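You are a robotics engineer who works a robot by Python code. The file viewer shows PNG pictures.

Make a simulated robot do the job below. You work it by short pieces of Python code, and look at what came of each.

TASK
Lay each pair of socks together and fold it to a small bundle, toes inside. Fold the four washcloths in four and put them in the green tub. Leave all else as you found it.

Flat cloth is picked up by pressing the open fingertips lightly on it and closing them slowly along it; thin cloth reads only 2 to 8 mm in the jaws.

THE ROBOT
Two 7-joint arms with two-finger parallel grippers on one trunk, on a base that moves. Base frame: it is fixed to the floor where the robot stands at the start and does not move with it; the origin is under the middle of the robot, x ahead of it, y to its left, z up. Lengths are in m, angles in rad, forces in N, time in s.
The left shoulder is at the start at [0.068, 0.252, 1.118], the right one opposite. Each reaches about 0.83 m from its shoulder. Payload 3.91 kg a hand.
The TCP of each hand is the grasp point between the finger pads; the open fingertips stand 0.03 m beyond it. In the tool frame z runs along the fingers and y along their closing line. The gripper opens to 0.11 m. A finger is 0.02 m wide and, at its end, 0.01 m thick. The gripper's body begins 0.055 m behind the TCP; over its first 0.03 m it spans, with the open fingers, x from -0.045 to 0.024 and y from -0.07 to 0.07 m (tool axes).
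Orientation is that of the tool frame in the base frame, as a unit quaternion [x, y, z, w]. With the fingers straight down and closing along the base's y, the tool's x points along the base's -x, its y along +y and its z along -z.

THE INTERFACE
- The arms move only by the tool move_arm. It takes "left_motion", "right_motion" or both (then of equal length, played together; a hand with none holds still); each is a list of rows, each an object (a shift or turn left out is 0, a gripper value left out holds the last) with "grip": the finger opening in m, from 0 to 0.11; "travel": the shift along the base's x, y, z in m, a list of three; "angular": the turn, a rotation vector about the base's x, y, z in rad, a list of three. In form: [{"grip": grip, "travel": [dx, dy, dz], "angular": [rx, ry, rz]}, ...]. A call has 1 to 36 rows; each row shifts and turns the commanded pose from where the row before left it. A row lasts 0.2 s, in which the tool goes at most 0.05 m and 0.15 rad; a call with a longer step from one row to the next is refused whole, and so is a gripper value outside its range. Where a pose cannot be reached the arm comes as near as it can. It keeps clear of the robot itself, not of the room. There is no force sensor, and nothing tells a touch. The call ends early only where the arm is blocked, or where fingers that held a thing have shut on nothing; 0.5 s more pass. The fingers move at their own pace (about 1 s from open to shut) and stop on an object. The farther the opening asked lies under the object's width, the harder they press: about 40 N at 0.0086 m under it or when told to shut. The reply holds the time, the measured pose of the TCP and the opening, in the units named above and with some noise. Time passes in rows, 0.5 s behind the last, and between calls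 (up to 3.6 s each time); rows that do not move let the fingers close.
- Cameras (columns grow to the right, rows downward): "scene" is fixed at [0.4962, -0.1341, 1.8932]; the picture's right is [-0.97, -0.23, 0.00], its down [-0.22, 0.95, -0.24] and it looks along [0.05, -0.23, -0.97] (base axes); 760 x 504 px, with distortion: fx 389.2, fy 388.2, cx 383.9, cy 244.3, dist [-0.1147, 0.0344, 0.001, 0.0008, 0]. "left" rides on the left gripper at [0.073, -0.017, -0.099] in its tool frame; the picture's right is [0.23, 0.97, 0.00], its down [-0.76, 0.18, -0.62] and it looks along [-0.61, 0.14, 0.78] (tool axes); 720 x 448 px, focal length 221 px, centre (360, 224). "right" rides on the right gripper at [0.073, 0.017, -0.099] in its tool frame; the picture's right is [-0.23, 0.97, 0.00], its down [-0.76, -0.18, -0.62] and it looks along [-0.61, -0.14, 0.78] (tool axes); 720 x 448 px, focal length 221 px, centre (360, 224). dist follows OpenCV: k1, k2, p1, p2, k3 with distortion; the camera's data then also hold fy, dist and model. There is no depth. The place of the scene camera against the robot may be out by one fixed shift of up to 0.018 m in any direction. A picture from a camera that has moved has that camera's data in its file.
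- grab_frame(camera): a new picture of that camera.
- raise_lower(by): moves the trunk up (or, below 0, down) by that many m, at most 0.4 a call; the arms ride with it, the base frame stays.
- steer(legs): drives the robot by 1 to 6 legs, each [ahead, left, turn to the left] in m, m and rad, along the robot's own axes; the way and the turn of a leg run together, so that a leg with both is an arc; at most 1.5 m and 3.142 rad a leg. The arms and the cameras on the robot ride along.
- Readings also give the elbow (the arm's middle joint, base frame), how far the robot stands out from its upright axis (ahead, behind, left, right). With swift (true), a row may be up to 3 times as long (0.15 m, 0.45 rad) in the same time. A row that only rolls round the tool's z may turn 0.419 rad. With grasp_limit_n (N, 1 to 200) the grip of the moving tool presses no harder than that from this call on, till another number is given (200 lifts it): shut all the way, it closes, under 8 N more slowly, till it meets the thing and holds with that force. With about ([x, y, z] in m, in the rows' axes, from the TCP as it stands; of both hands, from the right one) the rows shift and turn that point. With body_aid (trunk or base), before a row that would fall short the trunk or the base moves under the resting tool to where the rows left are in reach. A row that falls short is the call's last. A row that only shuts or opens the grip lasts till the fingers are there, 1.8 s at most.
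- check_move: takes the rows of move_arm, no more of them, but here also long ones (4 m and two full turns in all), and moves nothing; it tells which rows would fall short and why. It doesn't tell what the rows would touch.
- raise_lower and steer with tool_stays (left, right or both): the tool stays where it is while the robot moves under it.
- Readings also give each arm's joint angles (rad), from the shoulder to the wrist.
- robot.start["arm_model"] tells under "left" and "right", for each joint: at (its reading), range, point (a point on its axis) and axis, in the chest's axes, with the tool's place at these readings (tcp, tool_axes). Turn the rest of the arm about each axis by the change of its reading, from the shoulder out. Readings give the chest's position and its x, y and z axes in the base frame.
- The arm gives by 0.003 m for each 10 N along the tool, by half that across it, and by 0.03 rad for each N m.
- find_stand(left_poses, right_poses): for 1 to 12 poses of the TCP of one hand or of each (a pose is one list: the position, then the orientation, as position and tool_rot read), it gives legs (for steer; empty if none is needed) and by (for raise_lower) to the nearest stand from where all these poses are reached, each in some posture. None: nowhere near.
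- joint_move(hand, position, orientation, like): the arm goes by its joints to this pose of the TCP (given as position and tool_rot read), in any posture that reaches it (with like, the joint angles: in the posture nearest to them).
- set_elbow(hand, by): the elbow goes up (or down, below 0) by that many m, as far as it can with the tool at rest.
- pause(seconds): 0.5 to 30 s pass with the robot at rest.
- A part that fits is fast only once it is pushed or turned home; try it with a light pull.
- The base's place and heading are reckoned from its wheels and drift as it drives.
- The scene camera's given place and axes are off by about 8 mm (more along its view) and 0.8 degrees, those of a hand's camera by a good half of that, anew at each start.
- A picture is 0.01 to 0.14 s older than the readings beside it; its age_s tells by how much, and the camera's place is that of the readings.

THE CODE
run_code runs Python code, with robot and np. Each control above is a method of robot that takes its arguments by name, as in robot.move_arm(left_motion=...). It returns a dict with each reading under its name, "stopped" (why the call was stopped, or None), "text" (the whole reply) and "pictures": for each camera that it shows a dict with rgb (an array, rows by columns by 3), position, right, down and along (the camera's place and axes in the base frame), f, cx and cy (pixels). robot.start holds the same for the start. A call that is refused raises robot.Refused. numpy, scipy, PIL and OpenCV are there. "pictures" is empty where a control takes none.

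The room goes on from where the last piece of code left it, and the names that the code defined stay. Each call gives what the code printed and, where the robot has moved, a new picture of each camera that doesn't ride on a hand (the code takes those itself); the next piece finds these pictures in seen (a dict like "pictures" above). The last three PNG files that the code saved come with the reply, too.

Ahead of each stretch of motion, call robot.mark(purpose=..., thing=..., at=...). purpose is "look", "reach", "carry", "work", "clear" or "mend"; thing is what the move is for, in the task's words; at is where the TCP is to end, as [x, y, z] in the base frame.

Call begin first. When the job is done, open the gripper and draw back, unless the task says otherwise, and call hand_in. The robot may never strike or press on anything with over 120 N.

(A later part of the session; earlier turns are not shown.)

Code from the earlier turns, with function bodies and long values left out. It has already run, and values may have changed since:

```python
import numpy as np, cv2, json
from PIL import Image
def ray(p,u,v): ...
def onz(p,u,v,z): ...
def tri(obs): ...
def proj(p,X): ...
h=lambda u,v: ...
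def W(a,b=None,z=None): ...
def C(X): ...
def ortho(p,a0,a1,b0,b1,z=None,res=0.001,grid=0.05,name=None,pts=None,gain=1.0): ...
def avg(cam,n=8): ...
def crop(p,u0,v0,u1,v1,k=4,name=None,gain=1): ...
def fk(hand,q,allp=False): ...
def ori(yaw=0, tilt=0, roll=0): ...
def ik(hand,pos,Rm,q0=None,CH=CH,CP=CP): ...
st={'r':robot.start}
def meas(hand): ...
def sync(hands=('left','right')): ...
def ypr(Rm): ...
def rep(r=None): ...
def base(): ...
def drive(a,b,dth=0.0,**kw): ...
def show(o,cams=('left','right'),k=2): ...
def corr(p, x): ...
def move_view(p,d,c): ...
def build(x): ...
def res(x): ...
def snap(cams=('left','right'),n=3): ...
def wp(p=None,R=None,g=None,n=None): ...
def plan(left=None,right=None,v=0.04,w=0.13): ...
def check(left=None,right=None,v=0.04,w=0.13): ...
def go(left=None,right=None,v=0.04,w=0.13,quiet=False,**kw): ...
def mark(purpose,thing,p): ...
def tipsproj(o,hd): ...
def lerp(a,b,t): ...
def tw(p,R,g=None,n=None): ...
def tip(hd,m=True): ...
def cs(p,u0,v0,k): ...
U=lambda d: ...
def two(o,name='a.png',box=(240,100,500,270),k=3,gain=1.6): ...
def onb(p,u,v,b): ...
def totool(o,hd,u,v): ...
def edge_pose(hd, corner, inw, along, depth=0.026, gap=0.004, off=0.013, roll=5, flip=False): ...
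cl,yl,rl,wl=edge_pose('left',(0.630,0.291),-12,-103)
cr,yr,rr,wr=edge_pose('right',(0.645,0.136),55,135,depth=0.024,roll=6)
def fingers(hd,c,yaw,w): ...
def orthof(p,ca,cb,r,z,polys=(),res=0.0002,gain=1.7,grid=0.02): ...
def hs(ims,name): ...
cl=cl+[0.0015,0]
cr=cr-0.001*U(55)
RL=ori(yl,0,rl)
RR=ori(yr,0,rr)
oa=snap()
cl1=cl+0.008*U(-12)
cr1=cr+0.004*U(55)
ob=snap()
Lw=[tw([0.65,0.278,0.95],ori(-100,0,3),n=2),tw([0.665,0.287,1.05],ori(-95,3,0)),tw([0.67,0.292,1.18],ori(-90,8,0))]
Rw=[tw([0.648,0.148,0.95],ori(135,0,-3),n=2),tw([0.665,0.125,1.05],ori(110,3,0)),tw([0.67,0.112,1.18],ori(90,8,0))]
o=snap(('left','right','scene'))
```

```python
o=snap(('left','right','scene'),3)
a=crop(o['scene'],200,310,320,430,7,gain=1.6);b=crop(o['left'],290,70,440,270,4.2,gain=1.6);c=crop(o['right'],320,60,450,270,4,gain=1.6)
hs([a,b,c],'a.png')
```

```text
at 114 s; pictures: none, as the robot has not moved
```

View /workdir/runs/start0/a.png

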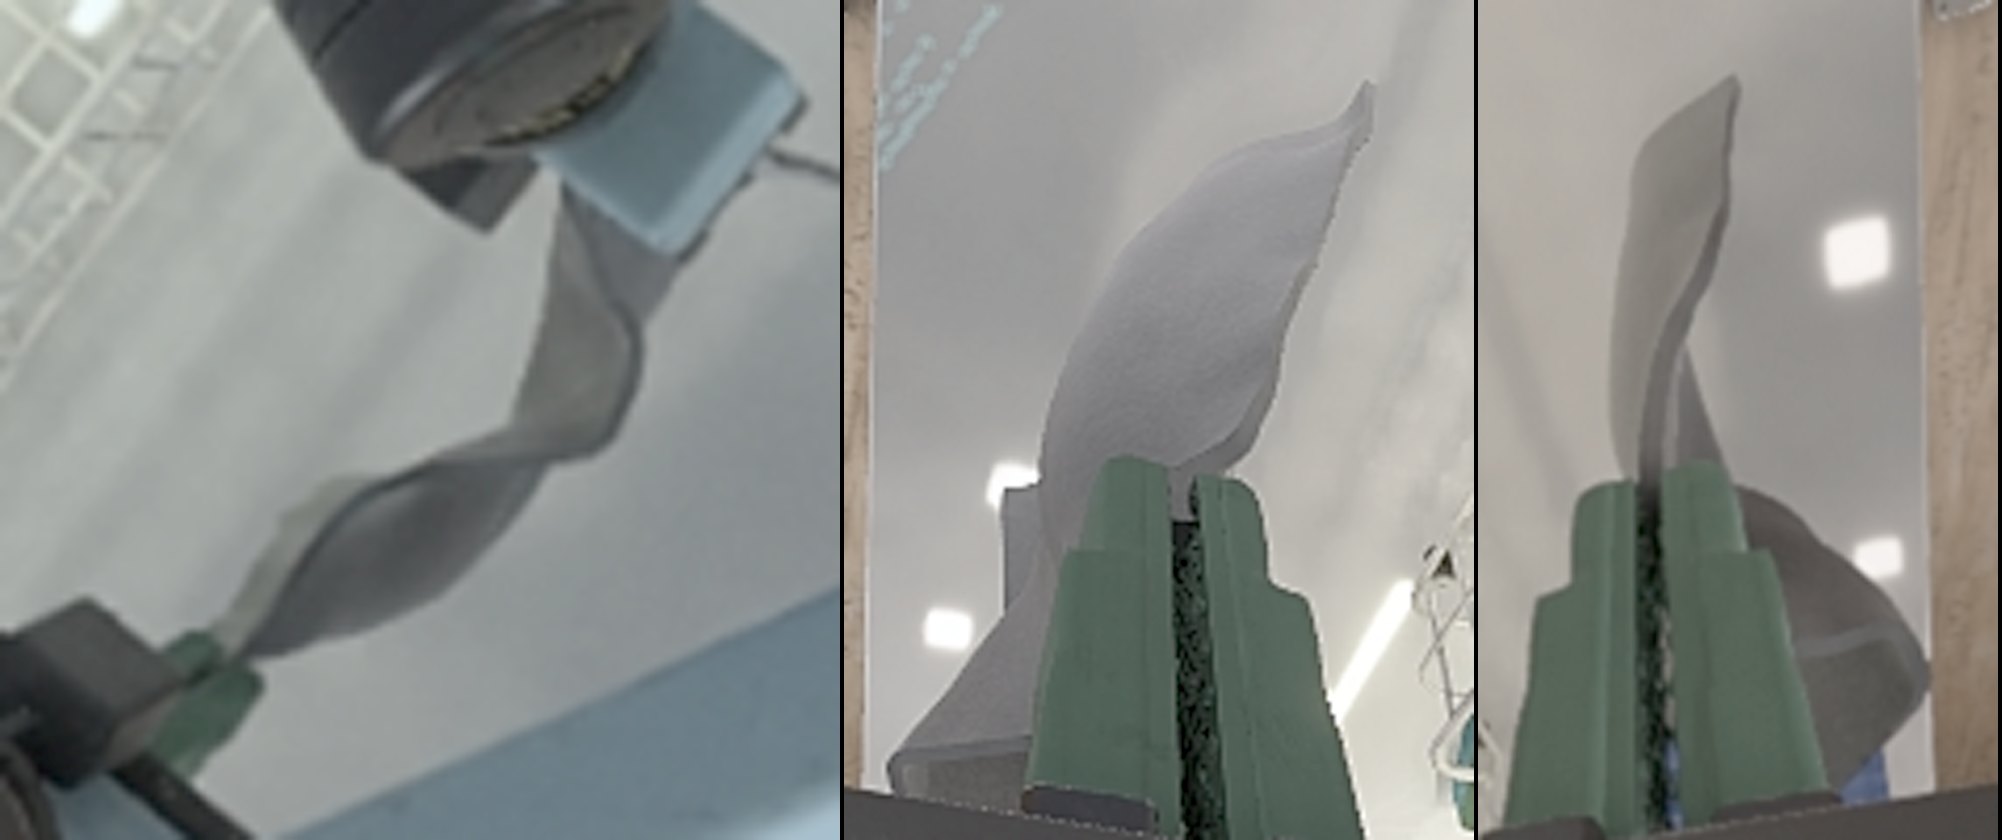

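```python
X,e=tri([(o['right'],384,78.5),(o['left'],327.5,186.3)]);print(C(X),e,tip('right'),np.linalg.norm(C(X)-tip('right')))
go([tw([0.66,0.301,1.175],ori(-90,8,0),n=3)],[tw([0.66,0.103,1.175],ori(90,8,0),n=3)])
o=snap(('left','right','scene'),2)
a=crop(o['scene'],200,310,320,430,6,gain=1.6);b=crop(o['left'],290,70,440,270,3.6,gain=1.6);c=crop(o['right'],320,60,450,270,3.4,gain=1.6)
hs([a,b,c],'a.png')
```

```text
[0.6324 0.1128 0.9461] [0.0003, 0.0003] [0.6706 0.1125 1.1794] 0.23635391054457475
t 115.3 stopped None
  left [0.6594 0.304  1.2046] [-89.9   7.7   0.1] w 0.003 err [-0.0006 -0.0012 -0.0001] q [ 2.61  0.57 -1.43  1.72  2.15 -1.77 -0.29]
  right [0.6598 0.0991 1.2042] [89.9  8.   0.1] w 0.0029 err [-0.0002  0.0002 -0.0005] q [ 2.72  0.51 -1.59  1.69  2.23 -1.66 -0.31]
at 118 s; pictures: scene, a.png
```

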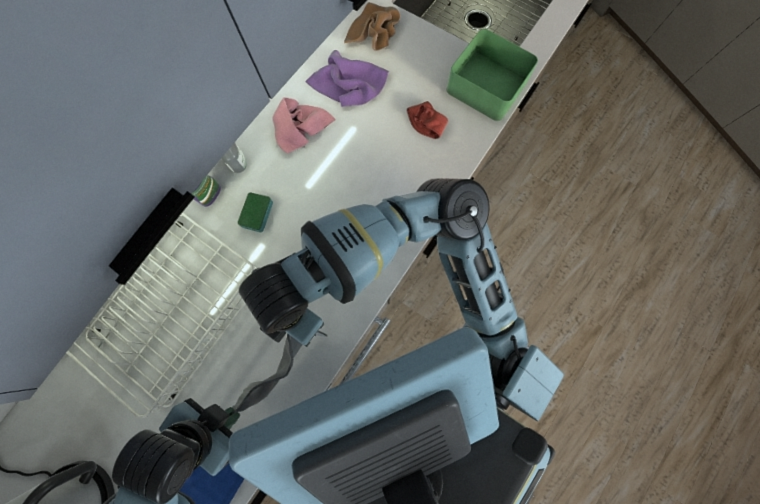

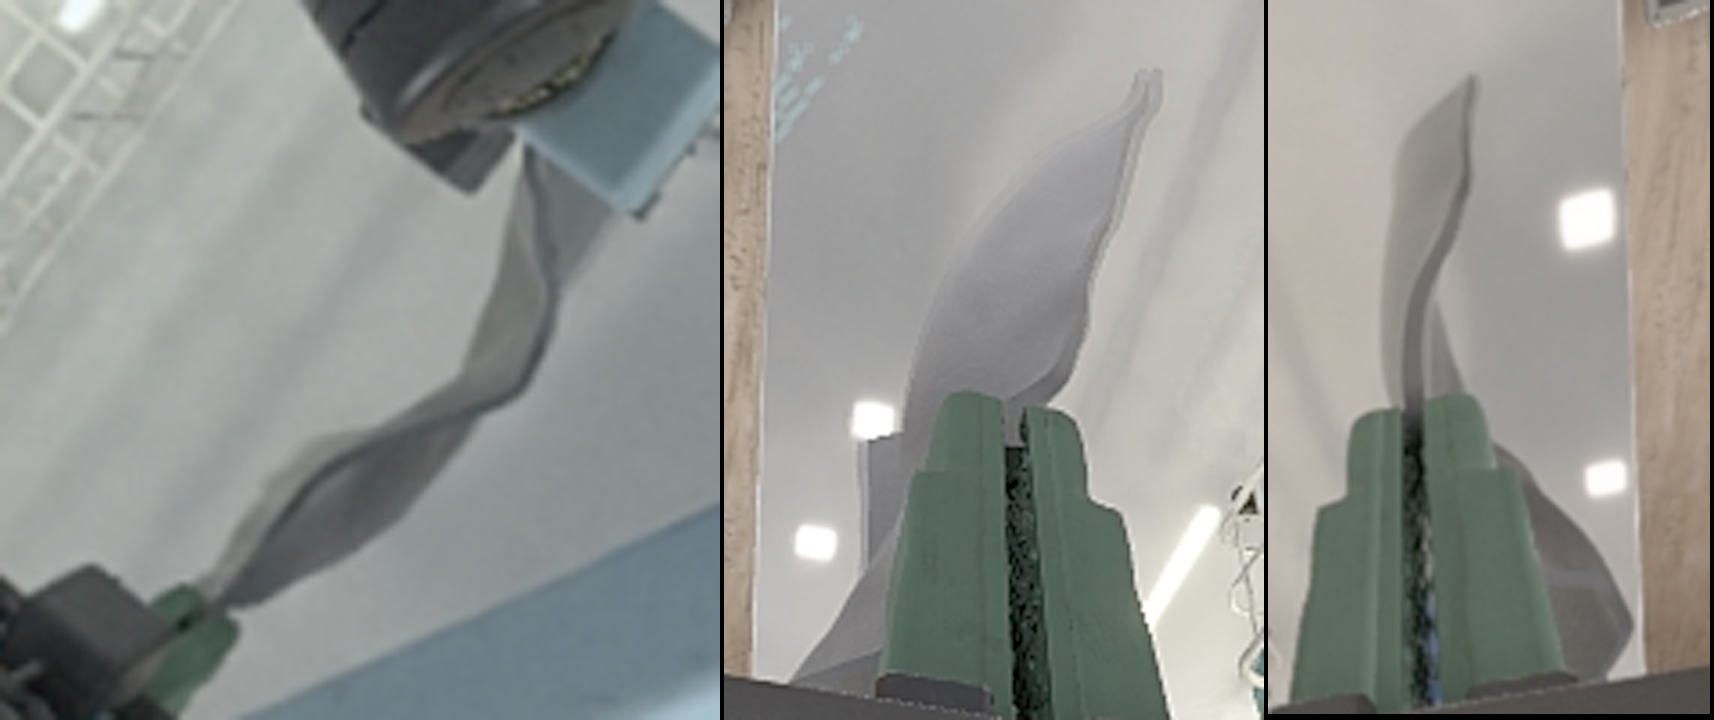

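```python
def both(a,z,half,bc,roll=0,tilt=5,g=None,n=None,da=0):
    # roll>0: wrists lean towards the robot
    return tw([a+da,bc+half,z],ori(-90,tilt,roll),g,n),tw([a-da,bc-half,z],ori(90,tilt,-roll),g,n)
def go2(seq,chk=False,**kw):
    Lw=[s[0] for s in seq];Rw=[s[1] for s in seq]
    if chk: check(Lw,Rw,**{k:v for k,v in kw.items() if k in('v','w')})
    return go(Lw,Rw,**kw)
bc=0.202;hf=0.112
mark('work','grey washcloth',[0.77,bc+hf,1.07])
go2([both(0.625,1.172,hf,bc,n=3),both(0.625,1.168,hf,bc,n=2),both(0.66,1.14,hf,bc,n=2),both(0.77,1.04,hf,bc,n=6)],chk=True)
o=snap(('left','right','scene'),2);show(o)
hs([ortho(o[c],0.56,0.86,0.04,0.38,res=0.0006,grid=0.05,z=0.915,gain=1.6) for c in('left','right','scene')],'o.png')
```

```text
13 rows: every row is in reach
t 121.0 stopped None
  left [0.7689 0.3158 1.0697] [-90.    4.9   0.1] w 0.003 err [-0.0011 -0.0008 -0.0002] q [ 2.37  0.51 -1.61  1.54  1.88 -1.62 -0.54]
  right [0.7694 0.0876 1.0685] [90.1  5.1 -0.1] w 0.0029 err [-0.0006  0.0003 -0.0014] q [ 2.43  0.45 -1.7   1.52  1.94 -1.54 -0.51]
at 121 s; pictures: scene, l.png, r.png, o.png
```

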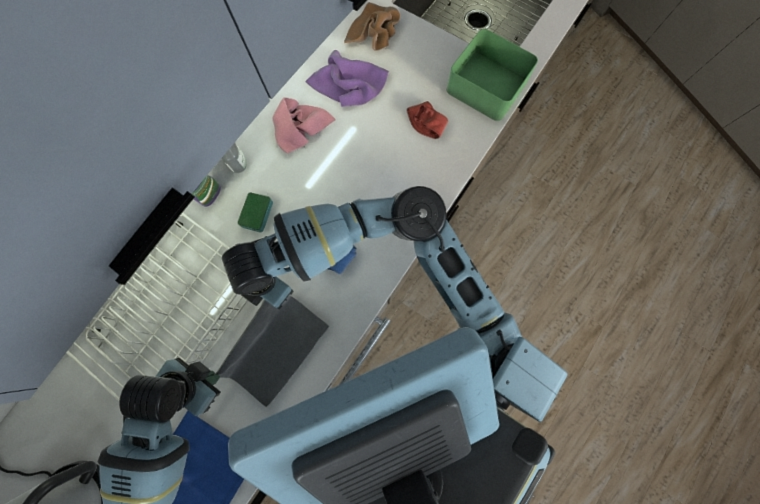

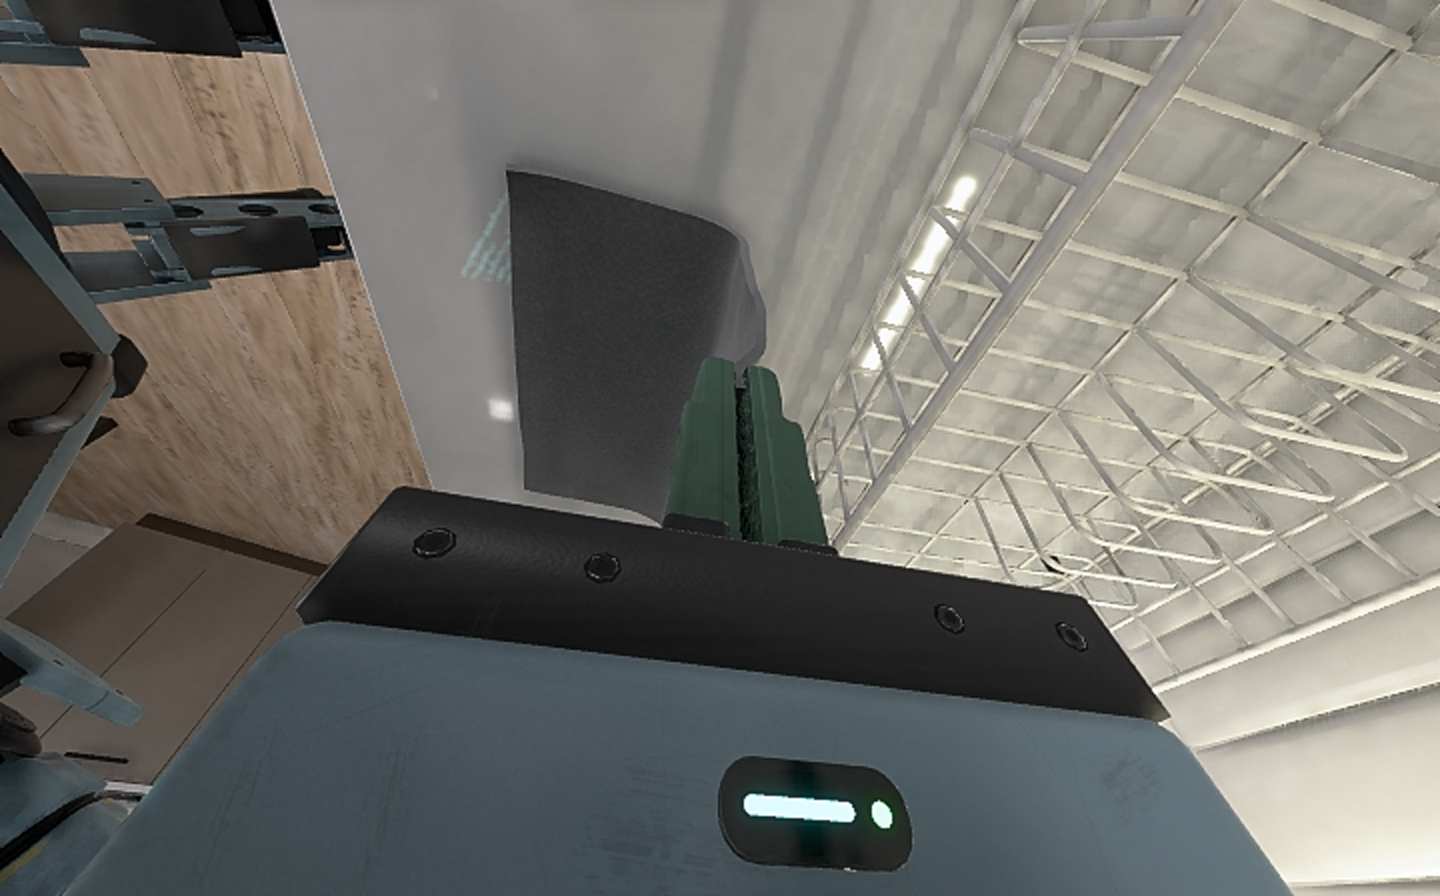

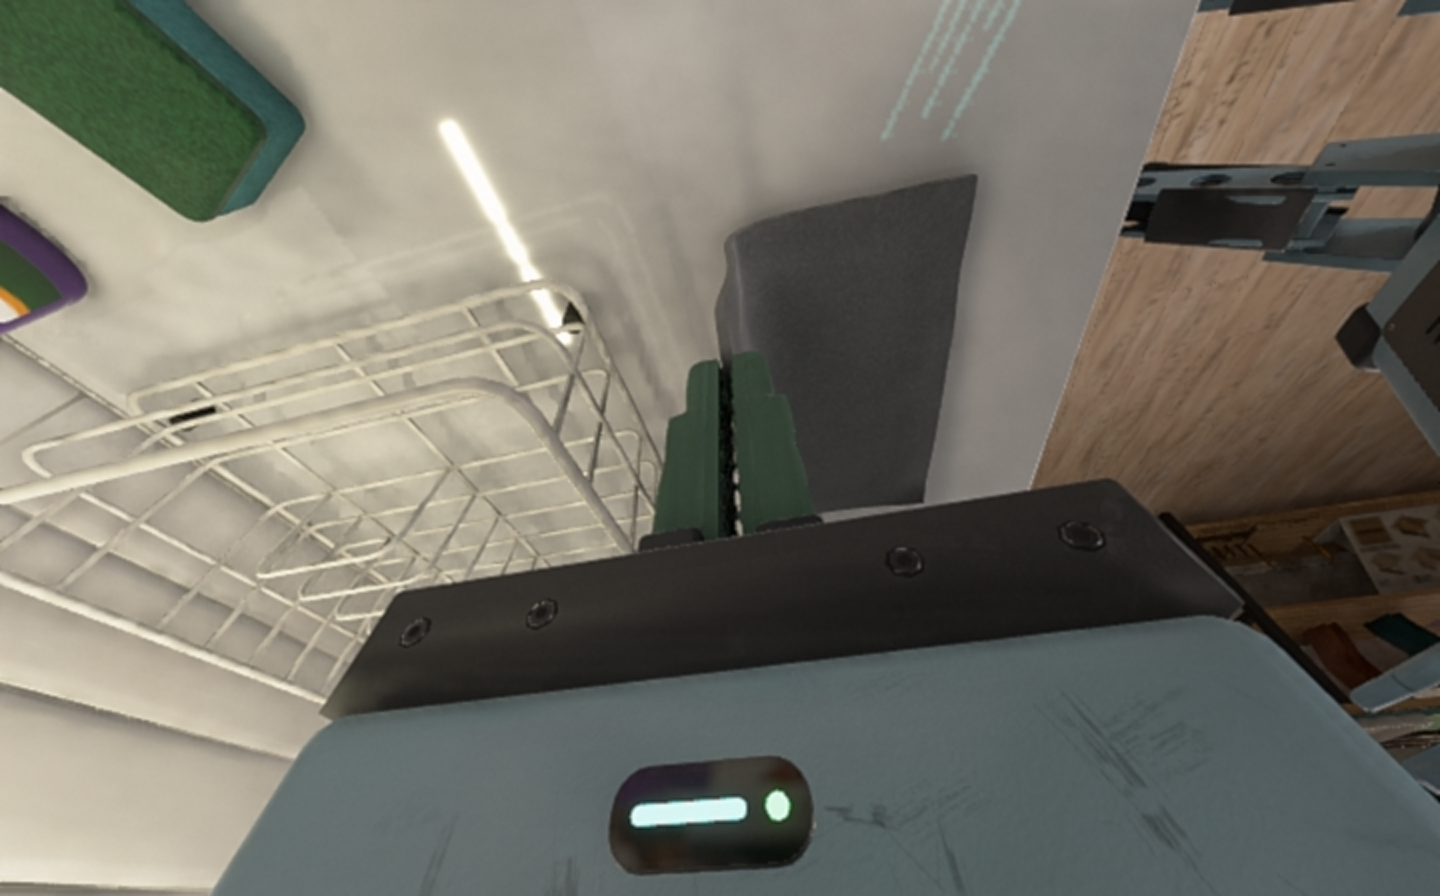

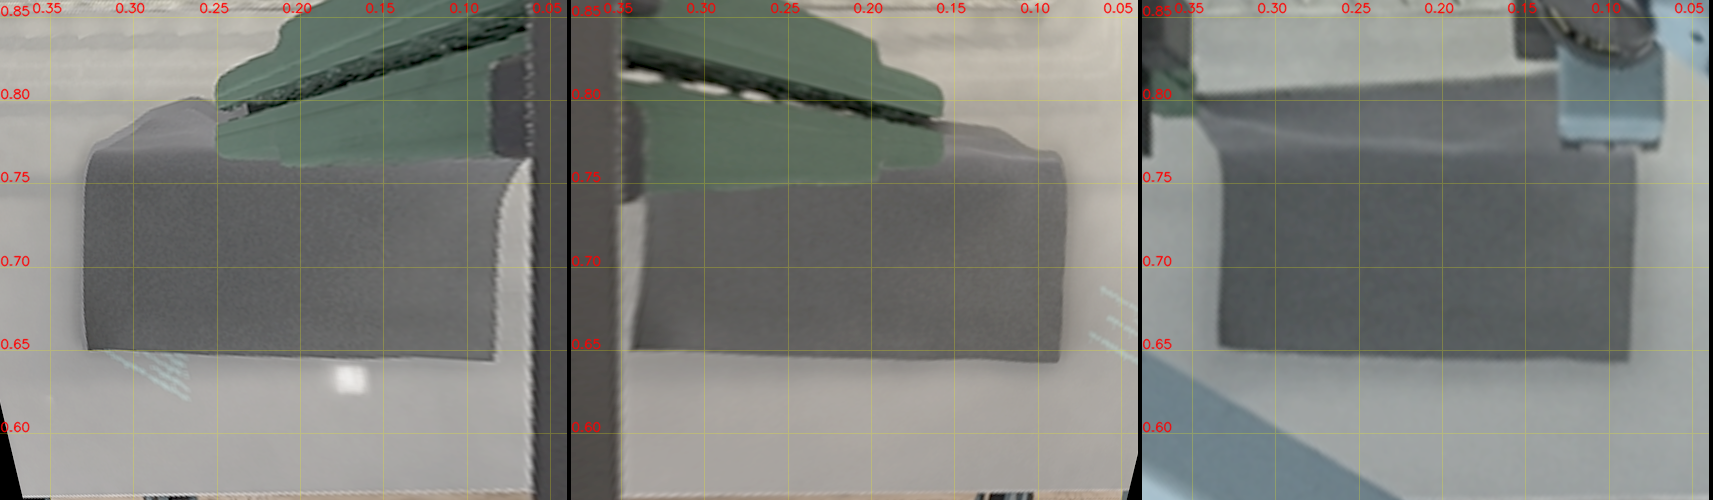

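```python
bc=0.2065;hf=0.111
mark('work','grey washcloth',[0.645,bc+hf,0.953])
seq=[both(0.738,1.028,hf,0.204,8,3,n=2,da=.001),both(0.703,1.003,hf,0.205,18,2,n=2,da=.002),both(0.677,0.968,hf,bc,27,0,n=2,da=.003),both(0.664,0.942,hf,bc,33,0,n=2,da=.003),both(0.661,0.929,hf,bc,35,0,n=1,da=.003)]
go2(seq,chk=True)
o=snap(('left','right'),2);two(o,box=(200,60,500,270),k=2.8)
```

```text
9 rows: every row is in reach
t 123.7 stopped None
  left [0.646  0.3158 0.954 ] [-89.9  -0.   34.8] w 0.003 err [-0.0008 -0.0017  0.0004] q [ 2.31  0.63 -1.85  2.47  1.   -1.51  0.33]
  right [0.6405 0.0959 0.9525] [ 90.1   0.1 -34.7] w 0.0029 err [-0.0003  0.0004 -0.0011] q [ 2.45  0.45 -1.97  2.43  1.06 -1.42  0.49]
at 124 s; pictures: scene, a.png
```

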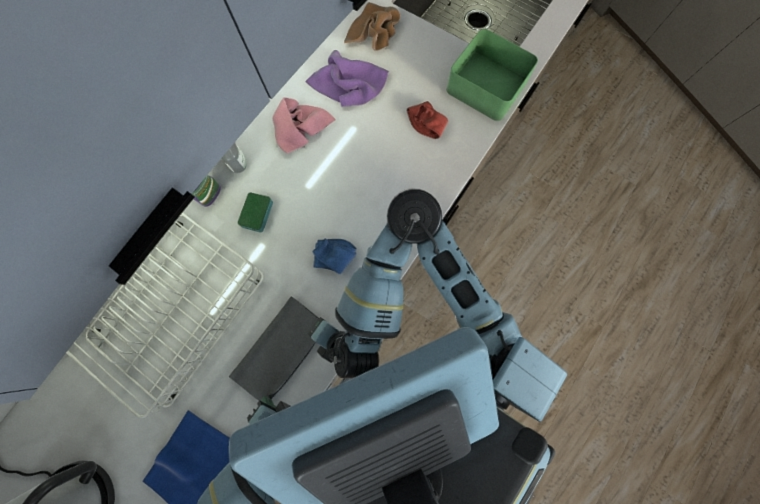

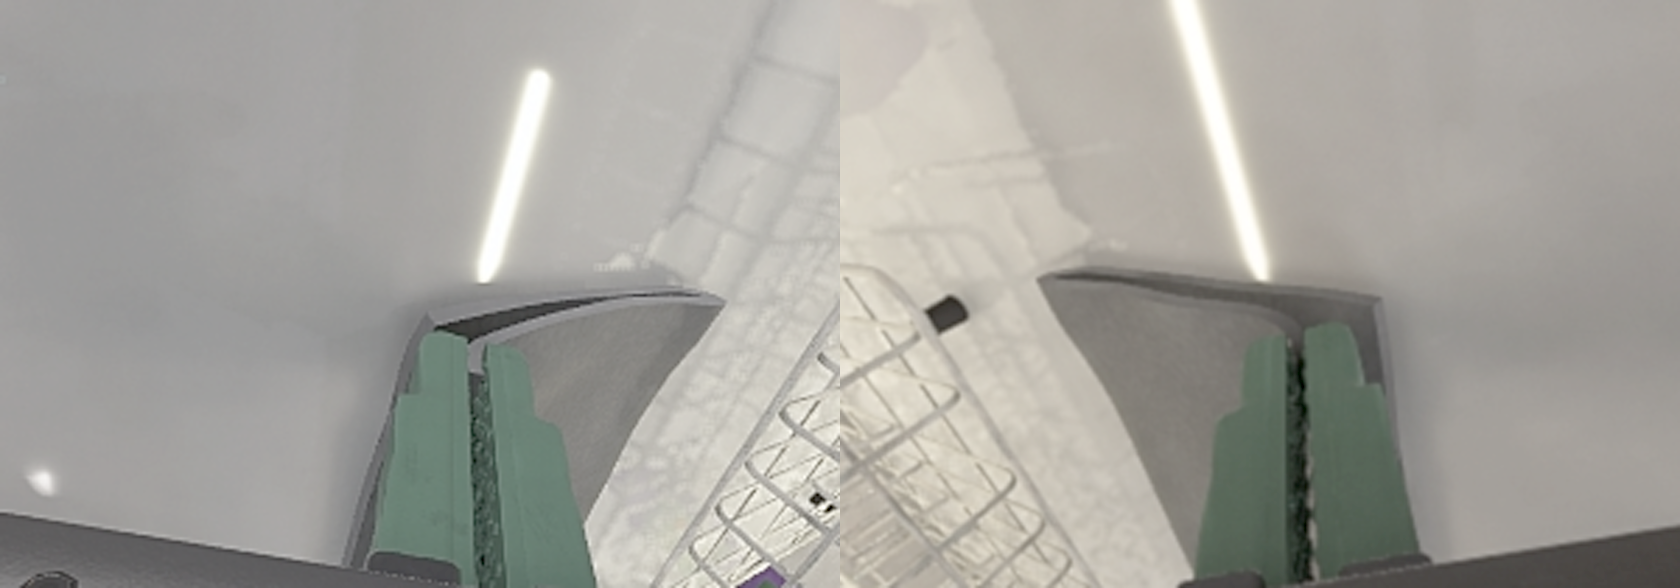

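```python
def release2(a,z,hf,bc,da=0,roll=35,w=0.024):
    s,c=np.sin(np.radians(roll)),np.cos(np.radians(roll));k=(w-0.003)/2
    a1=a+k*c;z1=z+k*s
    return [both(a,z,hf,bc,roll,0,n=1,da=da),both(a1,z1,hf,bc,roll,0,g=w,n=2,da=da),both(a1-0.04*s-0.006,z1+0.04*c,hf,bc,roll,0,n=2,da=da)]
mark('clear','grey washcloth',[0.63,0.32,1.0])
go2(release2(0.658,0.929,hf,bc,.003),quiet=True)
mark('reach','grey washcloth',[0.69,0.28,1.03])
Lw=[tw([0.66,0.40,1.02],ori(-80,0,15)),tw([0.67,0.50,1.04],ori(-70,0,0))]
Rw=[tw([0.66,0.17,1.01],ori(55,0,-18),0.035),tw([0.69,0.28,1.0],ori(10,0,-3),0.04)]
check(Lw,Rw)
go(Lw,Rw)
o=snap(('left','right','scene'),2);show(o,('right',))
hs([ortho(o[c],0.58,0.82,0.04,0.38,res=0.0004,grid=0.05,z=0.918,gain=1.6) for c in('right','scene')],'o.png')
```

```text
13 rows: every row is in reach
t 128.2 stopped None
  left [0.6776 0.498  1.0615] [-70.2  -0.1  -0.1] w 0.0238 err [ 0.0076 -0.002  -0.0085] q [ 2.49  1.07 -1.69  1.96  1.86 -1.73 -0.32]
  right [0.69   0.2823 1.0284] [ 9.7 -0.3 -3.1] w 0.0395 err [ 0.0003  0.0008 -0.0016] q [ 2.42 -0.08 -1.7   1.36  1.94 -1.54  1.24]
at 128 s; pictures: scene, r.png, o.png
```

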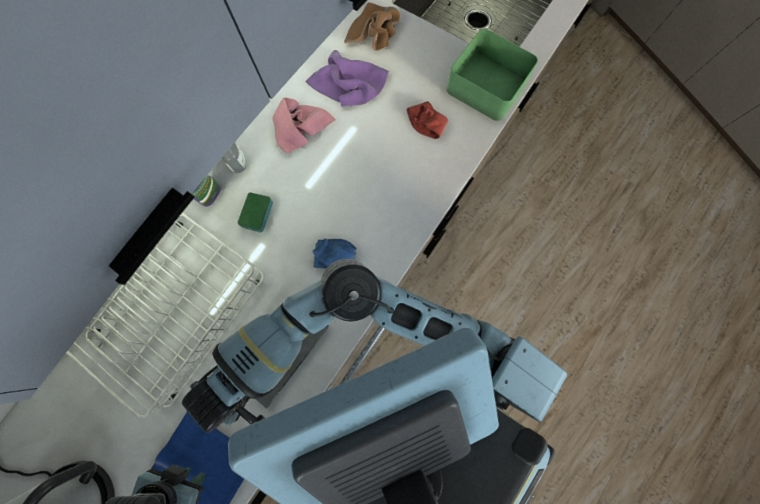

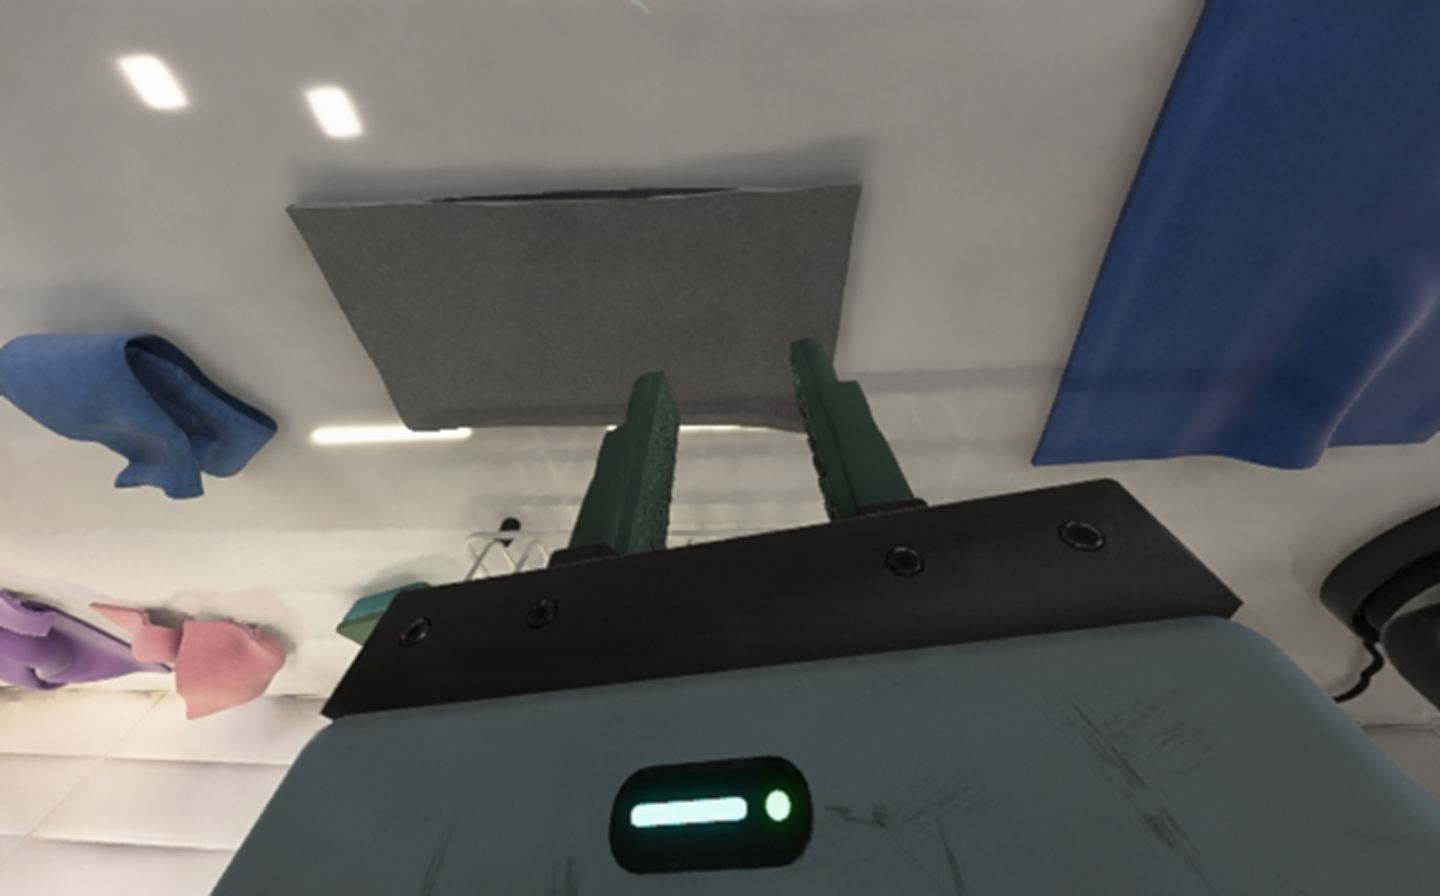

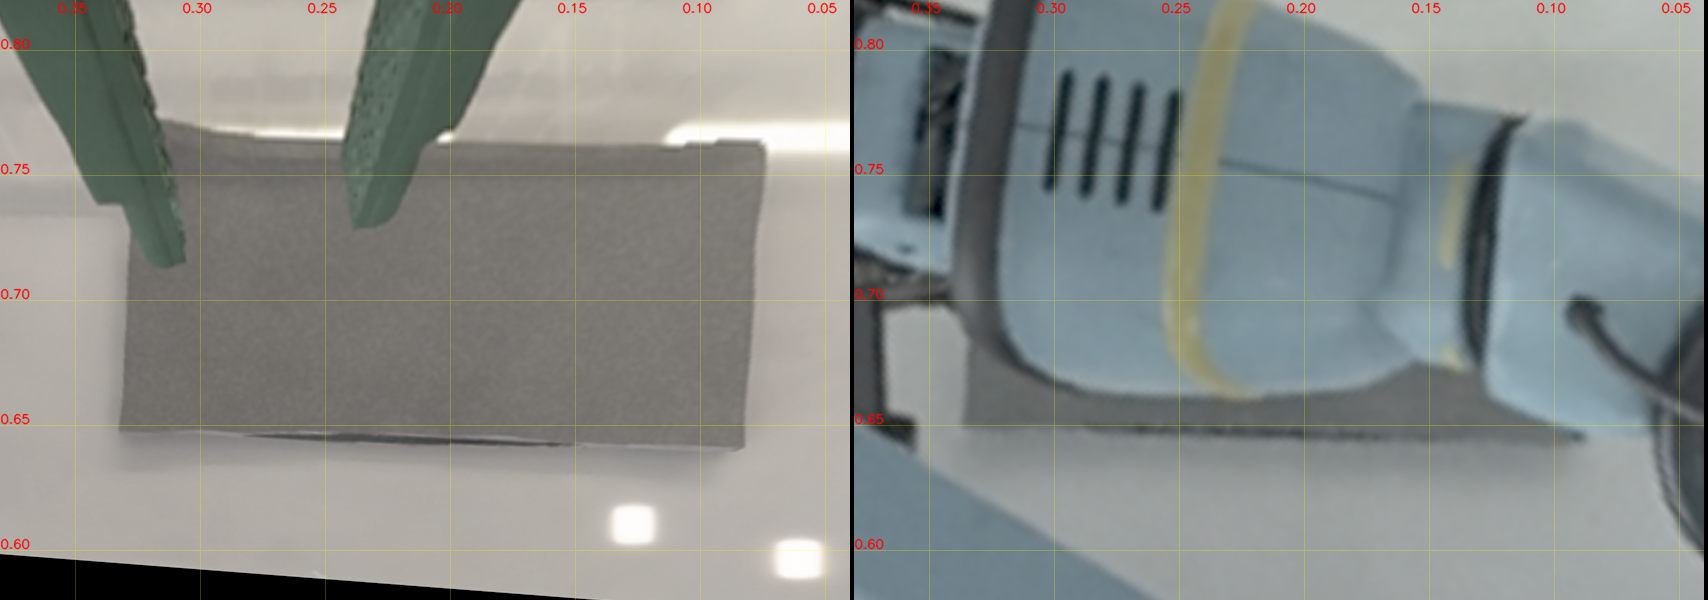

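```python
print(st['r']['text'])
r=robot.pause(seconds=0.5);rep(r)
show(o,('left',))
```

```text
t: 128.2
left_position: [0.8103, 0.2249, 1.0615]
left_tool_rot: [0.713, 0.701, 0.0, -0.001]
left_width: 0.0238
left_joint angles: [2.489, 1.066, -1.689, 1.965, 1.862, -1.73, -0.323]
left_elbow: [0.693, 0.5042, 1.195]
right_position: [0.7453, 0.0189, 1.0284]
right_tool_rot: [0.097, 0.995, -0.027, -0.005]
right_width: 0.0395
right_joint angles: [2.416, -0.082, -1.705, 1.356, 1.939, -1.545, 1.237]
right_elbow: [0.5689, -0.2228, 1.2311]
left joints allow a turn about the tool's z of: [2.618, -3.316]
right joints allow a turn about the tool's z of: [1.92, -4.189]
trunk travel left (down, up): [-0.385, 0.129]
robot x, y, heading: [0.2863, 0.0891, -0.358]
stands out: [0.51, 0.3, 0.6, 0.31]
chest position: [0.3305, 0.0747, 1.1305]
chest axes: [[0.826, -0.3082, -0.4719], [0.3495, 0.9369, 0.0], [0.4422, -0.1649, 0.8816]]
t 128.7 stopped None
  left [0.6775 0.4976 1.0616] [-70.2  -0.2  -0. ] w 0.0238 err [ 0.0075 -0.0024 -0.0084] q [ 2.49  1.07 -1.69  1.96  1.86 -1.73 -0.32]
  right [0.6899 0.2823 1.0285] [ 9.8 -0.2 -3. ] w 0.0395 err [ 0.0002  0.0007 -0.0015] q [ 2.42 -0.08 -1.7   1.36  1.94 -1.54  1.24]
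at 129 s; pictures: scene, l.png
```

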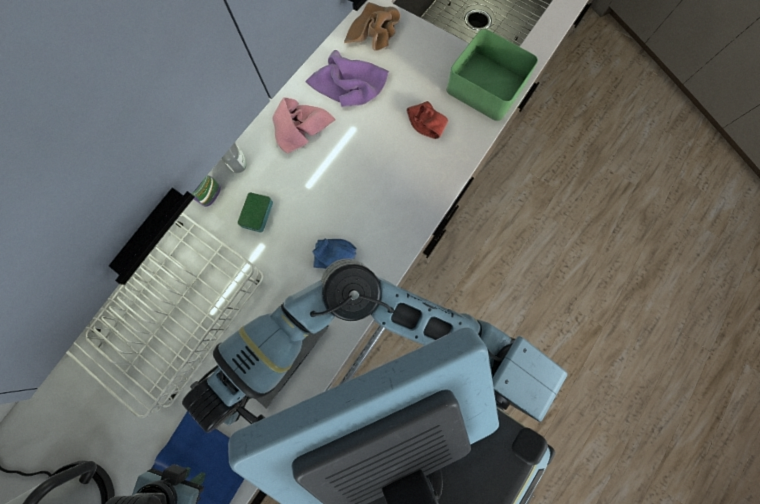

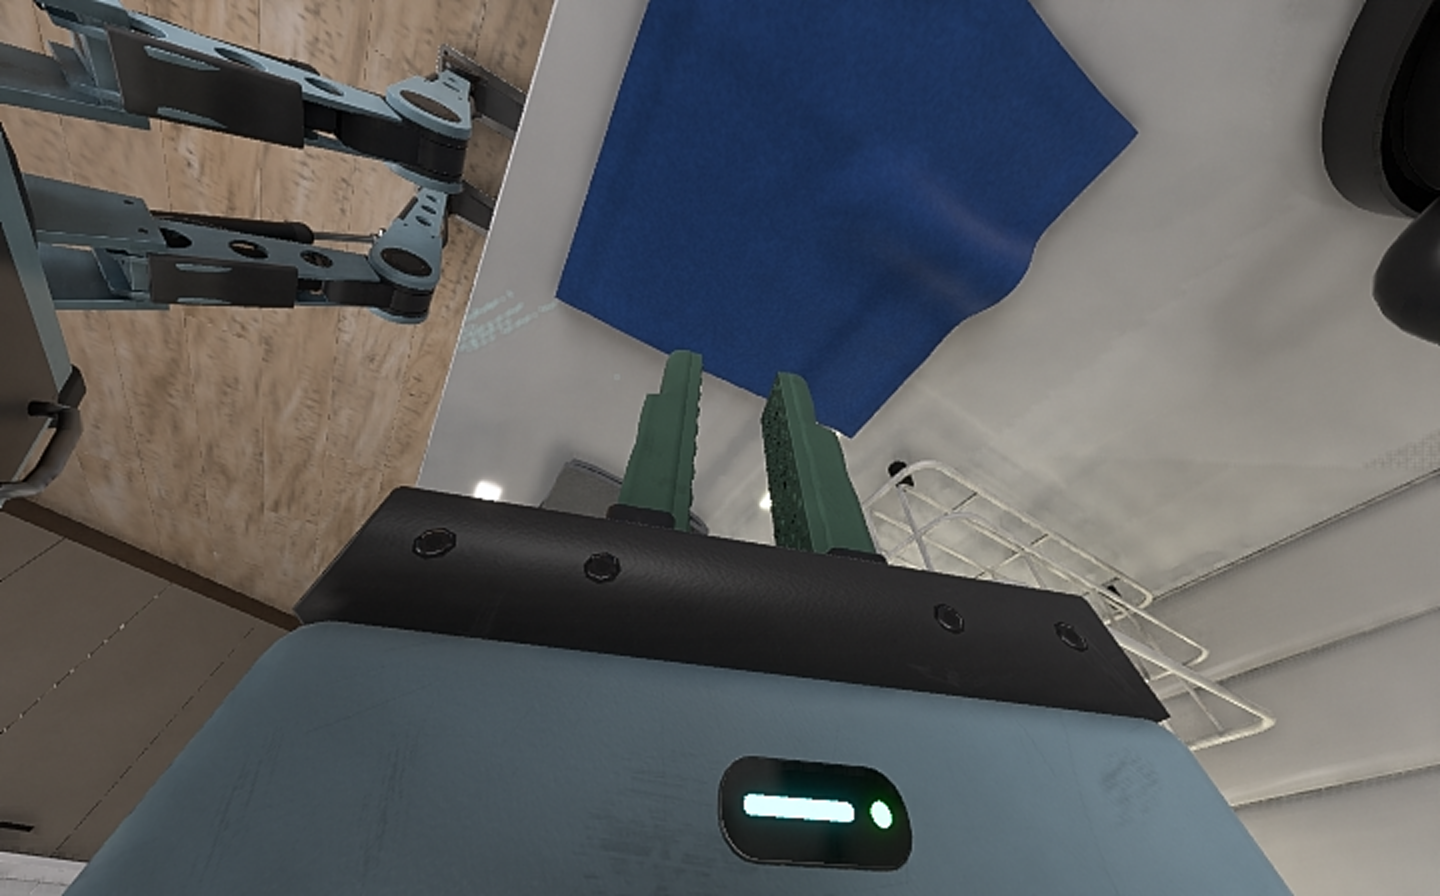

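```python
sync(('left',))
c0,y0,r0,w0=edge_pose('right',(0.707,0.329),-92,0,depth=0.031,gap=0.004,off=0,roll=5)
R0=ori(y0,0,r0);print(c0,y0,r0,w0)
mark('reach','grey washcloth',[*c0,0.945])
go(right=[tw([*c0,0.94],R0,w0,n=2),tw([*c0,0.9135],R0,n=3)]);print(tip('right'))
oa=snap(('right',),2)
mark('work','grey washcloth',[0.70,0.08,0.96])
c1=c0+0.004*U(-92)
go(right=[tw([*c1,0.9135],R0,0.0,n=7),wp(n=2)],quiet=True);print(tip('right'),st['r']['right_width'])
ob=snap(('right',),2)
hs([crop(x['right'],270,80,470,260,4,gain=1.6) for x in(oa,ob)],'a.png')
```

```text
[0.7065 0.3155] -2 -5 0.035
t 130.3 stopped None
  left [0.6778 0.4975 1.062 ] [-70.2  -0.2  -0. ] w 0.0238 err [ 0.0003 -0.0001  0.0004] q [ 2.49  1.06 -1.69  1.96  1.86 -1.73 -0.32]
  right [0.7072 0.3186 0.9461] [-2.2 -0.  -5. ] w 0.0365 err [0.0005 0.0005 0.0027] q [ 2.21 -0.23 -1.72  1.14  1.76 -1.55  1.4 ]
[0.707  0.3159 0.9162]
[0.707  0.3131 0.9175] 0.0106
at 132 s; pictures: scene, a.png
```

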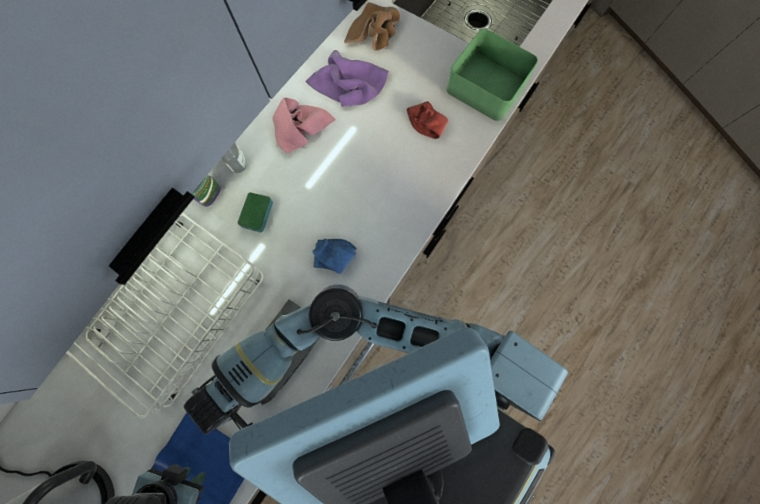

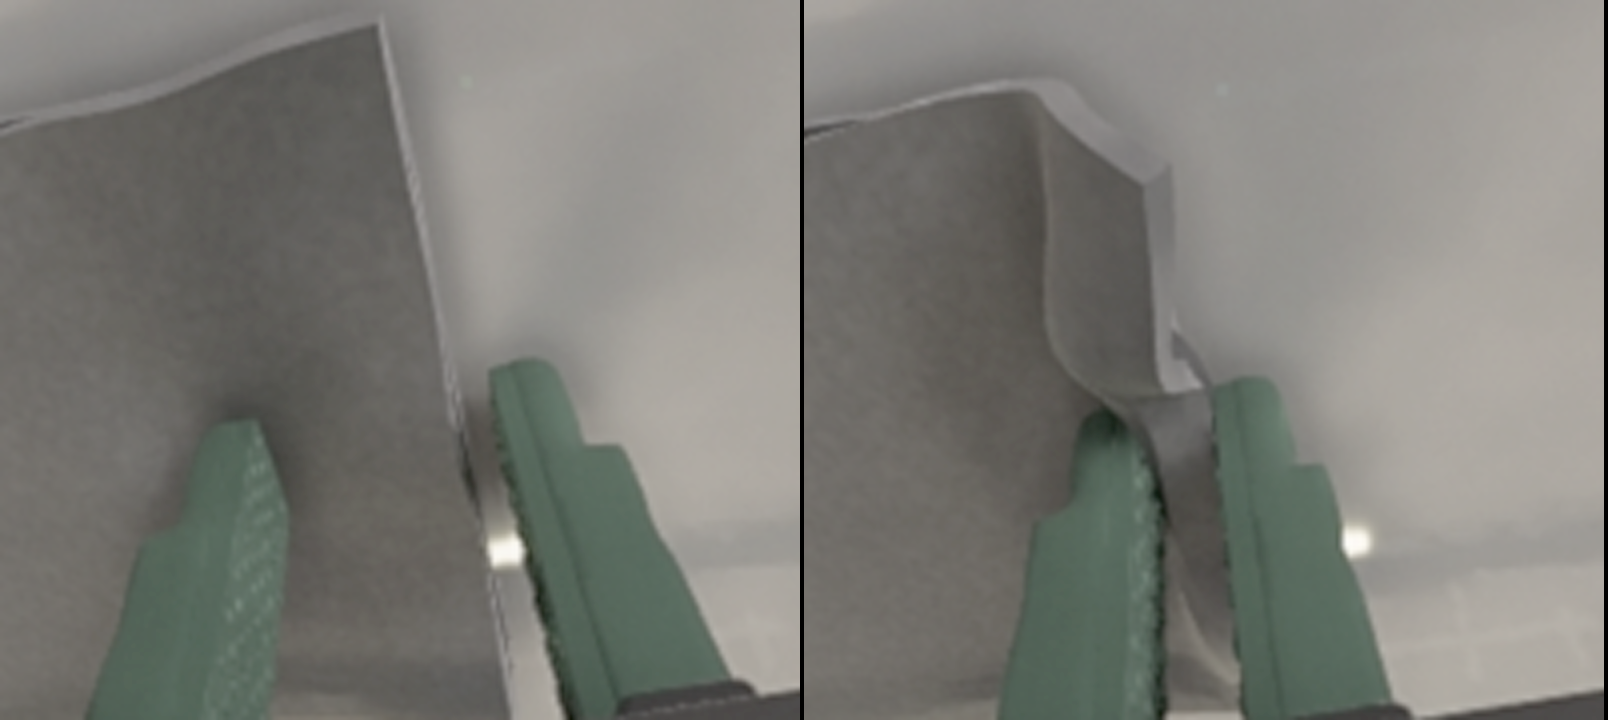

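```python
arc=[(0.306,0.95,0),(0.282,0.985,6),(0.243,1.005,13),(0.198,1.003,20),(0.158,0.982,27),(0.132,0.957,32)]
Rw=[tw([0.7065-0.035*(0.313-b),b,z],ori(-2,0,r_),n=2 if i in(0,5) else None) for i,(b,z,r_) in enumerate(arc)]
go(right=Rw,v=0.03)
o=snap(('right',),2);show(o,('right',))
ortho(o['right'],0.60,0.80,0.04,0.26,res=0.0003,grid=0.02,z=0.919,gain=1.6,name='o.png');
```

```text
t 135.1 stopped None
  left [0.6782 0.4976 1.0619] [-70.2  -0.2  -0. ] w 0.0238 err [ 0.0007 -0.0001  0.0003] q [ 2.49  1.06 -1.69  1.96  1.86 -1.73 -0.32]
  right [0.6995 0.1174 0.9822] [-2.2 -0.2 31.9] w 0.0108 err [-0.0001  0.0012 -0.0002] q [ 2.05  0.74 -1.49  1.97  1.76 -1.11  1.25]
at 135 s; pictures: scene, r.png, o.png
```

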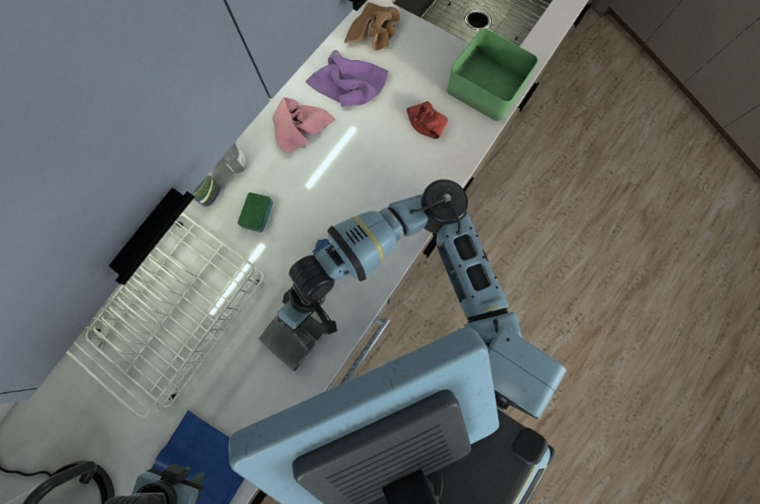

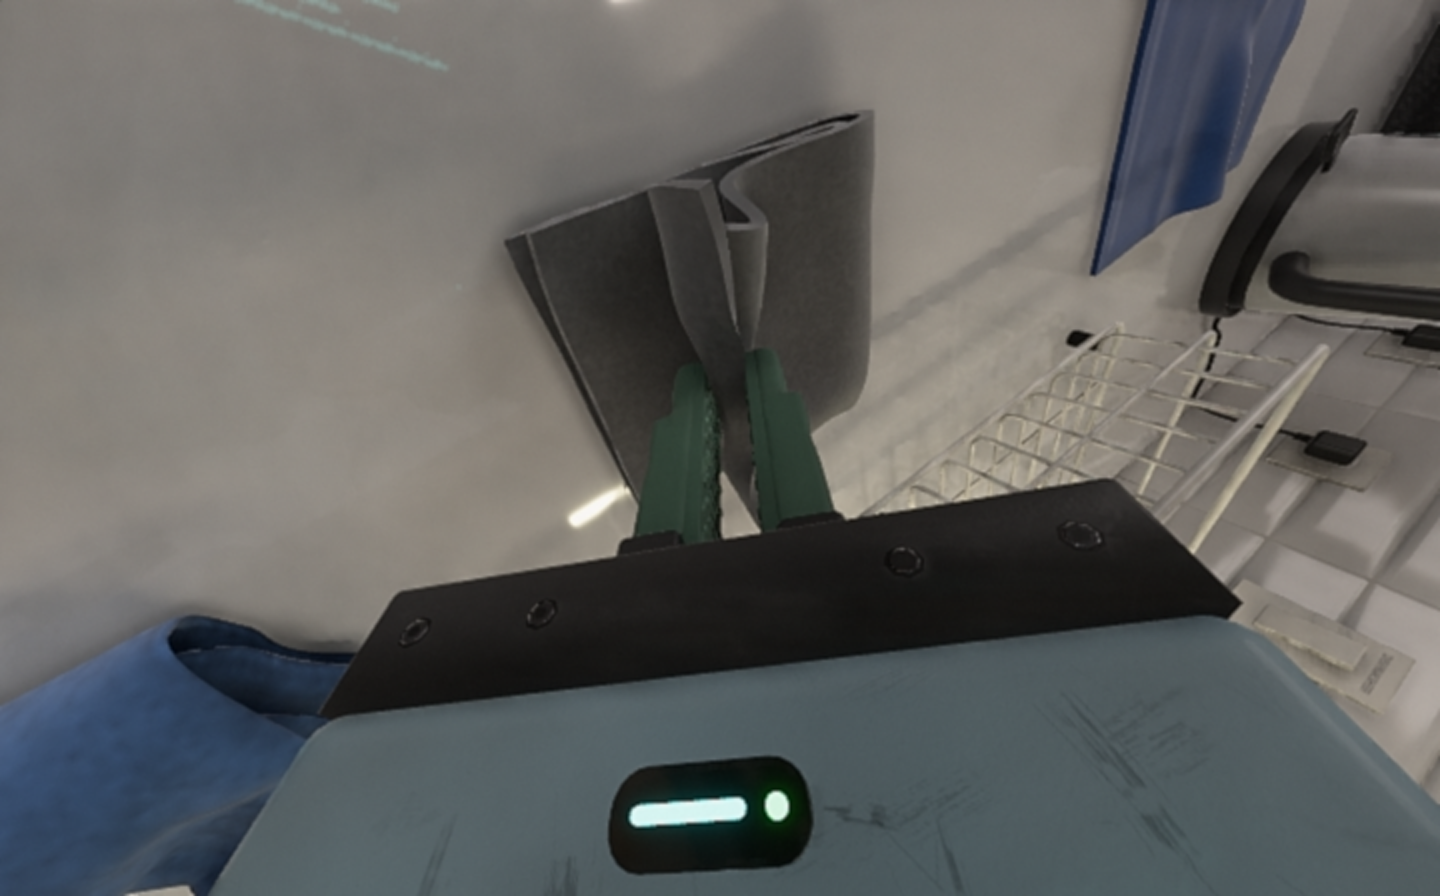

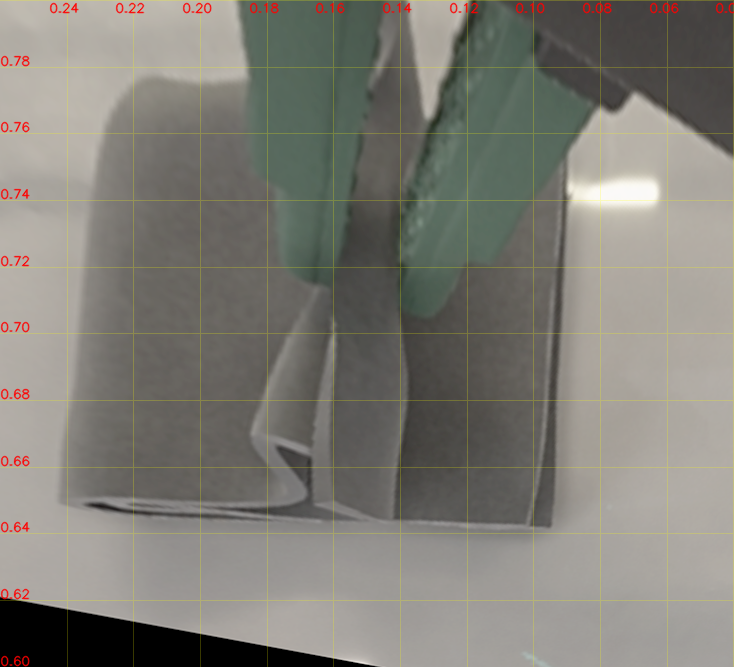

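```python
R1=ori(-2,0,35);t1=np.array([0.6995,0.116,0.937]);up=R1@np.array([0,1,0.])
go(right=[tw([0.6995,0.119,0.946],R1,n=1),tw(t1,R1,n=2)],quiet=True)
mark('clear','grey washcloth',[0.70,0.09,1.01])
go(right=[tw(t1+0.009*up,R1,0.032,n=3),tw(t1+0.009*up-0.035*R1[:,2]+[0,-0.01,0],R1,n=2),tw([0.70,0.095,0.985],ori(-2,0,12),0.04,n=3)])
o=snap(('right','scene'),2);show(o,('right',))
hs([ortho(o[c],0.60,0.80,0.04,0.26,res=0.0003,grid=0.02,z=0.924,gain=1.6) for c in('right','scene')],'o.png');
```

```text
t 138.8 stopped None
  left [0.6783 0.4979 1.0616] [-70.2  -0.2  -0. ] w 0.0238 err [0.0007 0.0003 0.    ] q [ 2.49  1.06 -1.69  1.96  1.86 -1.73 -0.32]
  right [0.7006 0.0897 1.0139] [-2.   0.  12.1] w 0.0409 err [ 0.0008  0.001  -0.0004] q [ 2.23  0.63 -1.54  1.9   1.79 -1.44  1.32]
at 139 s; pictures: scene, r.png, o.png
```

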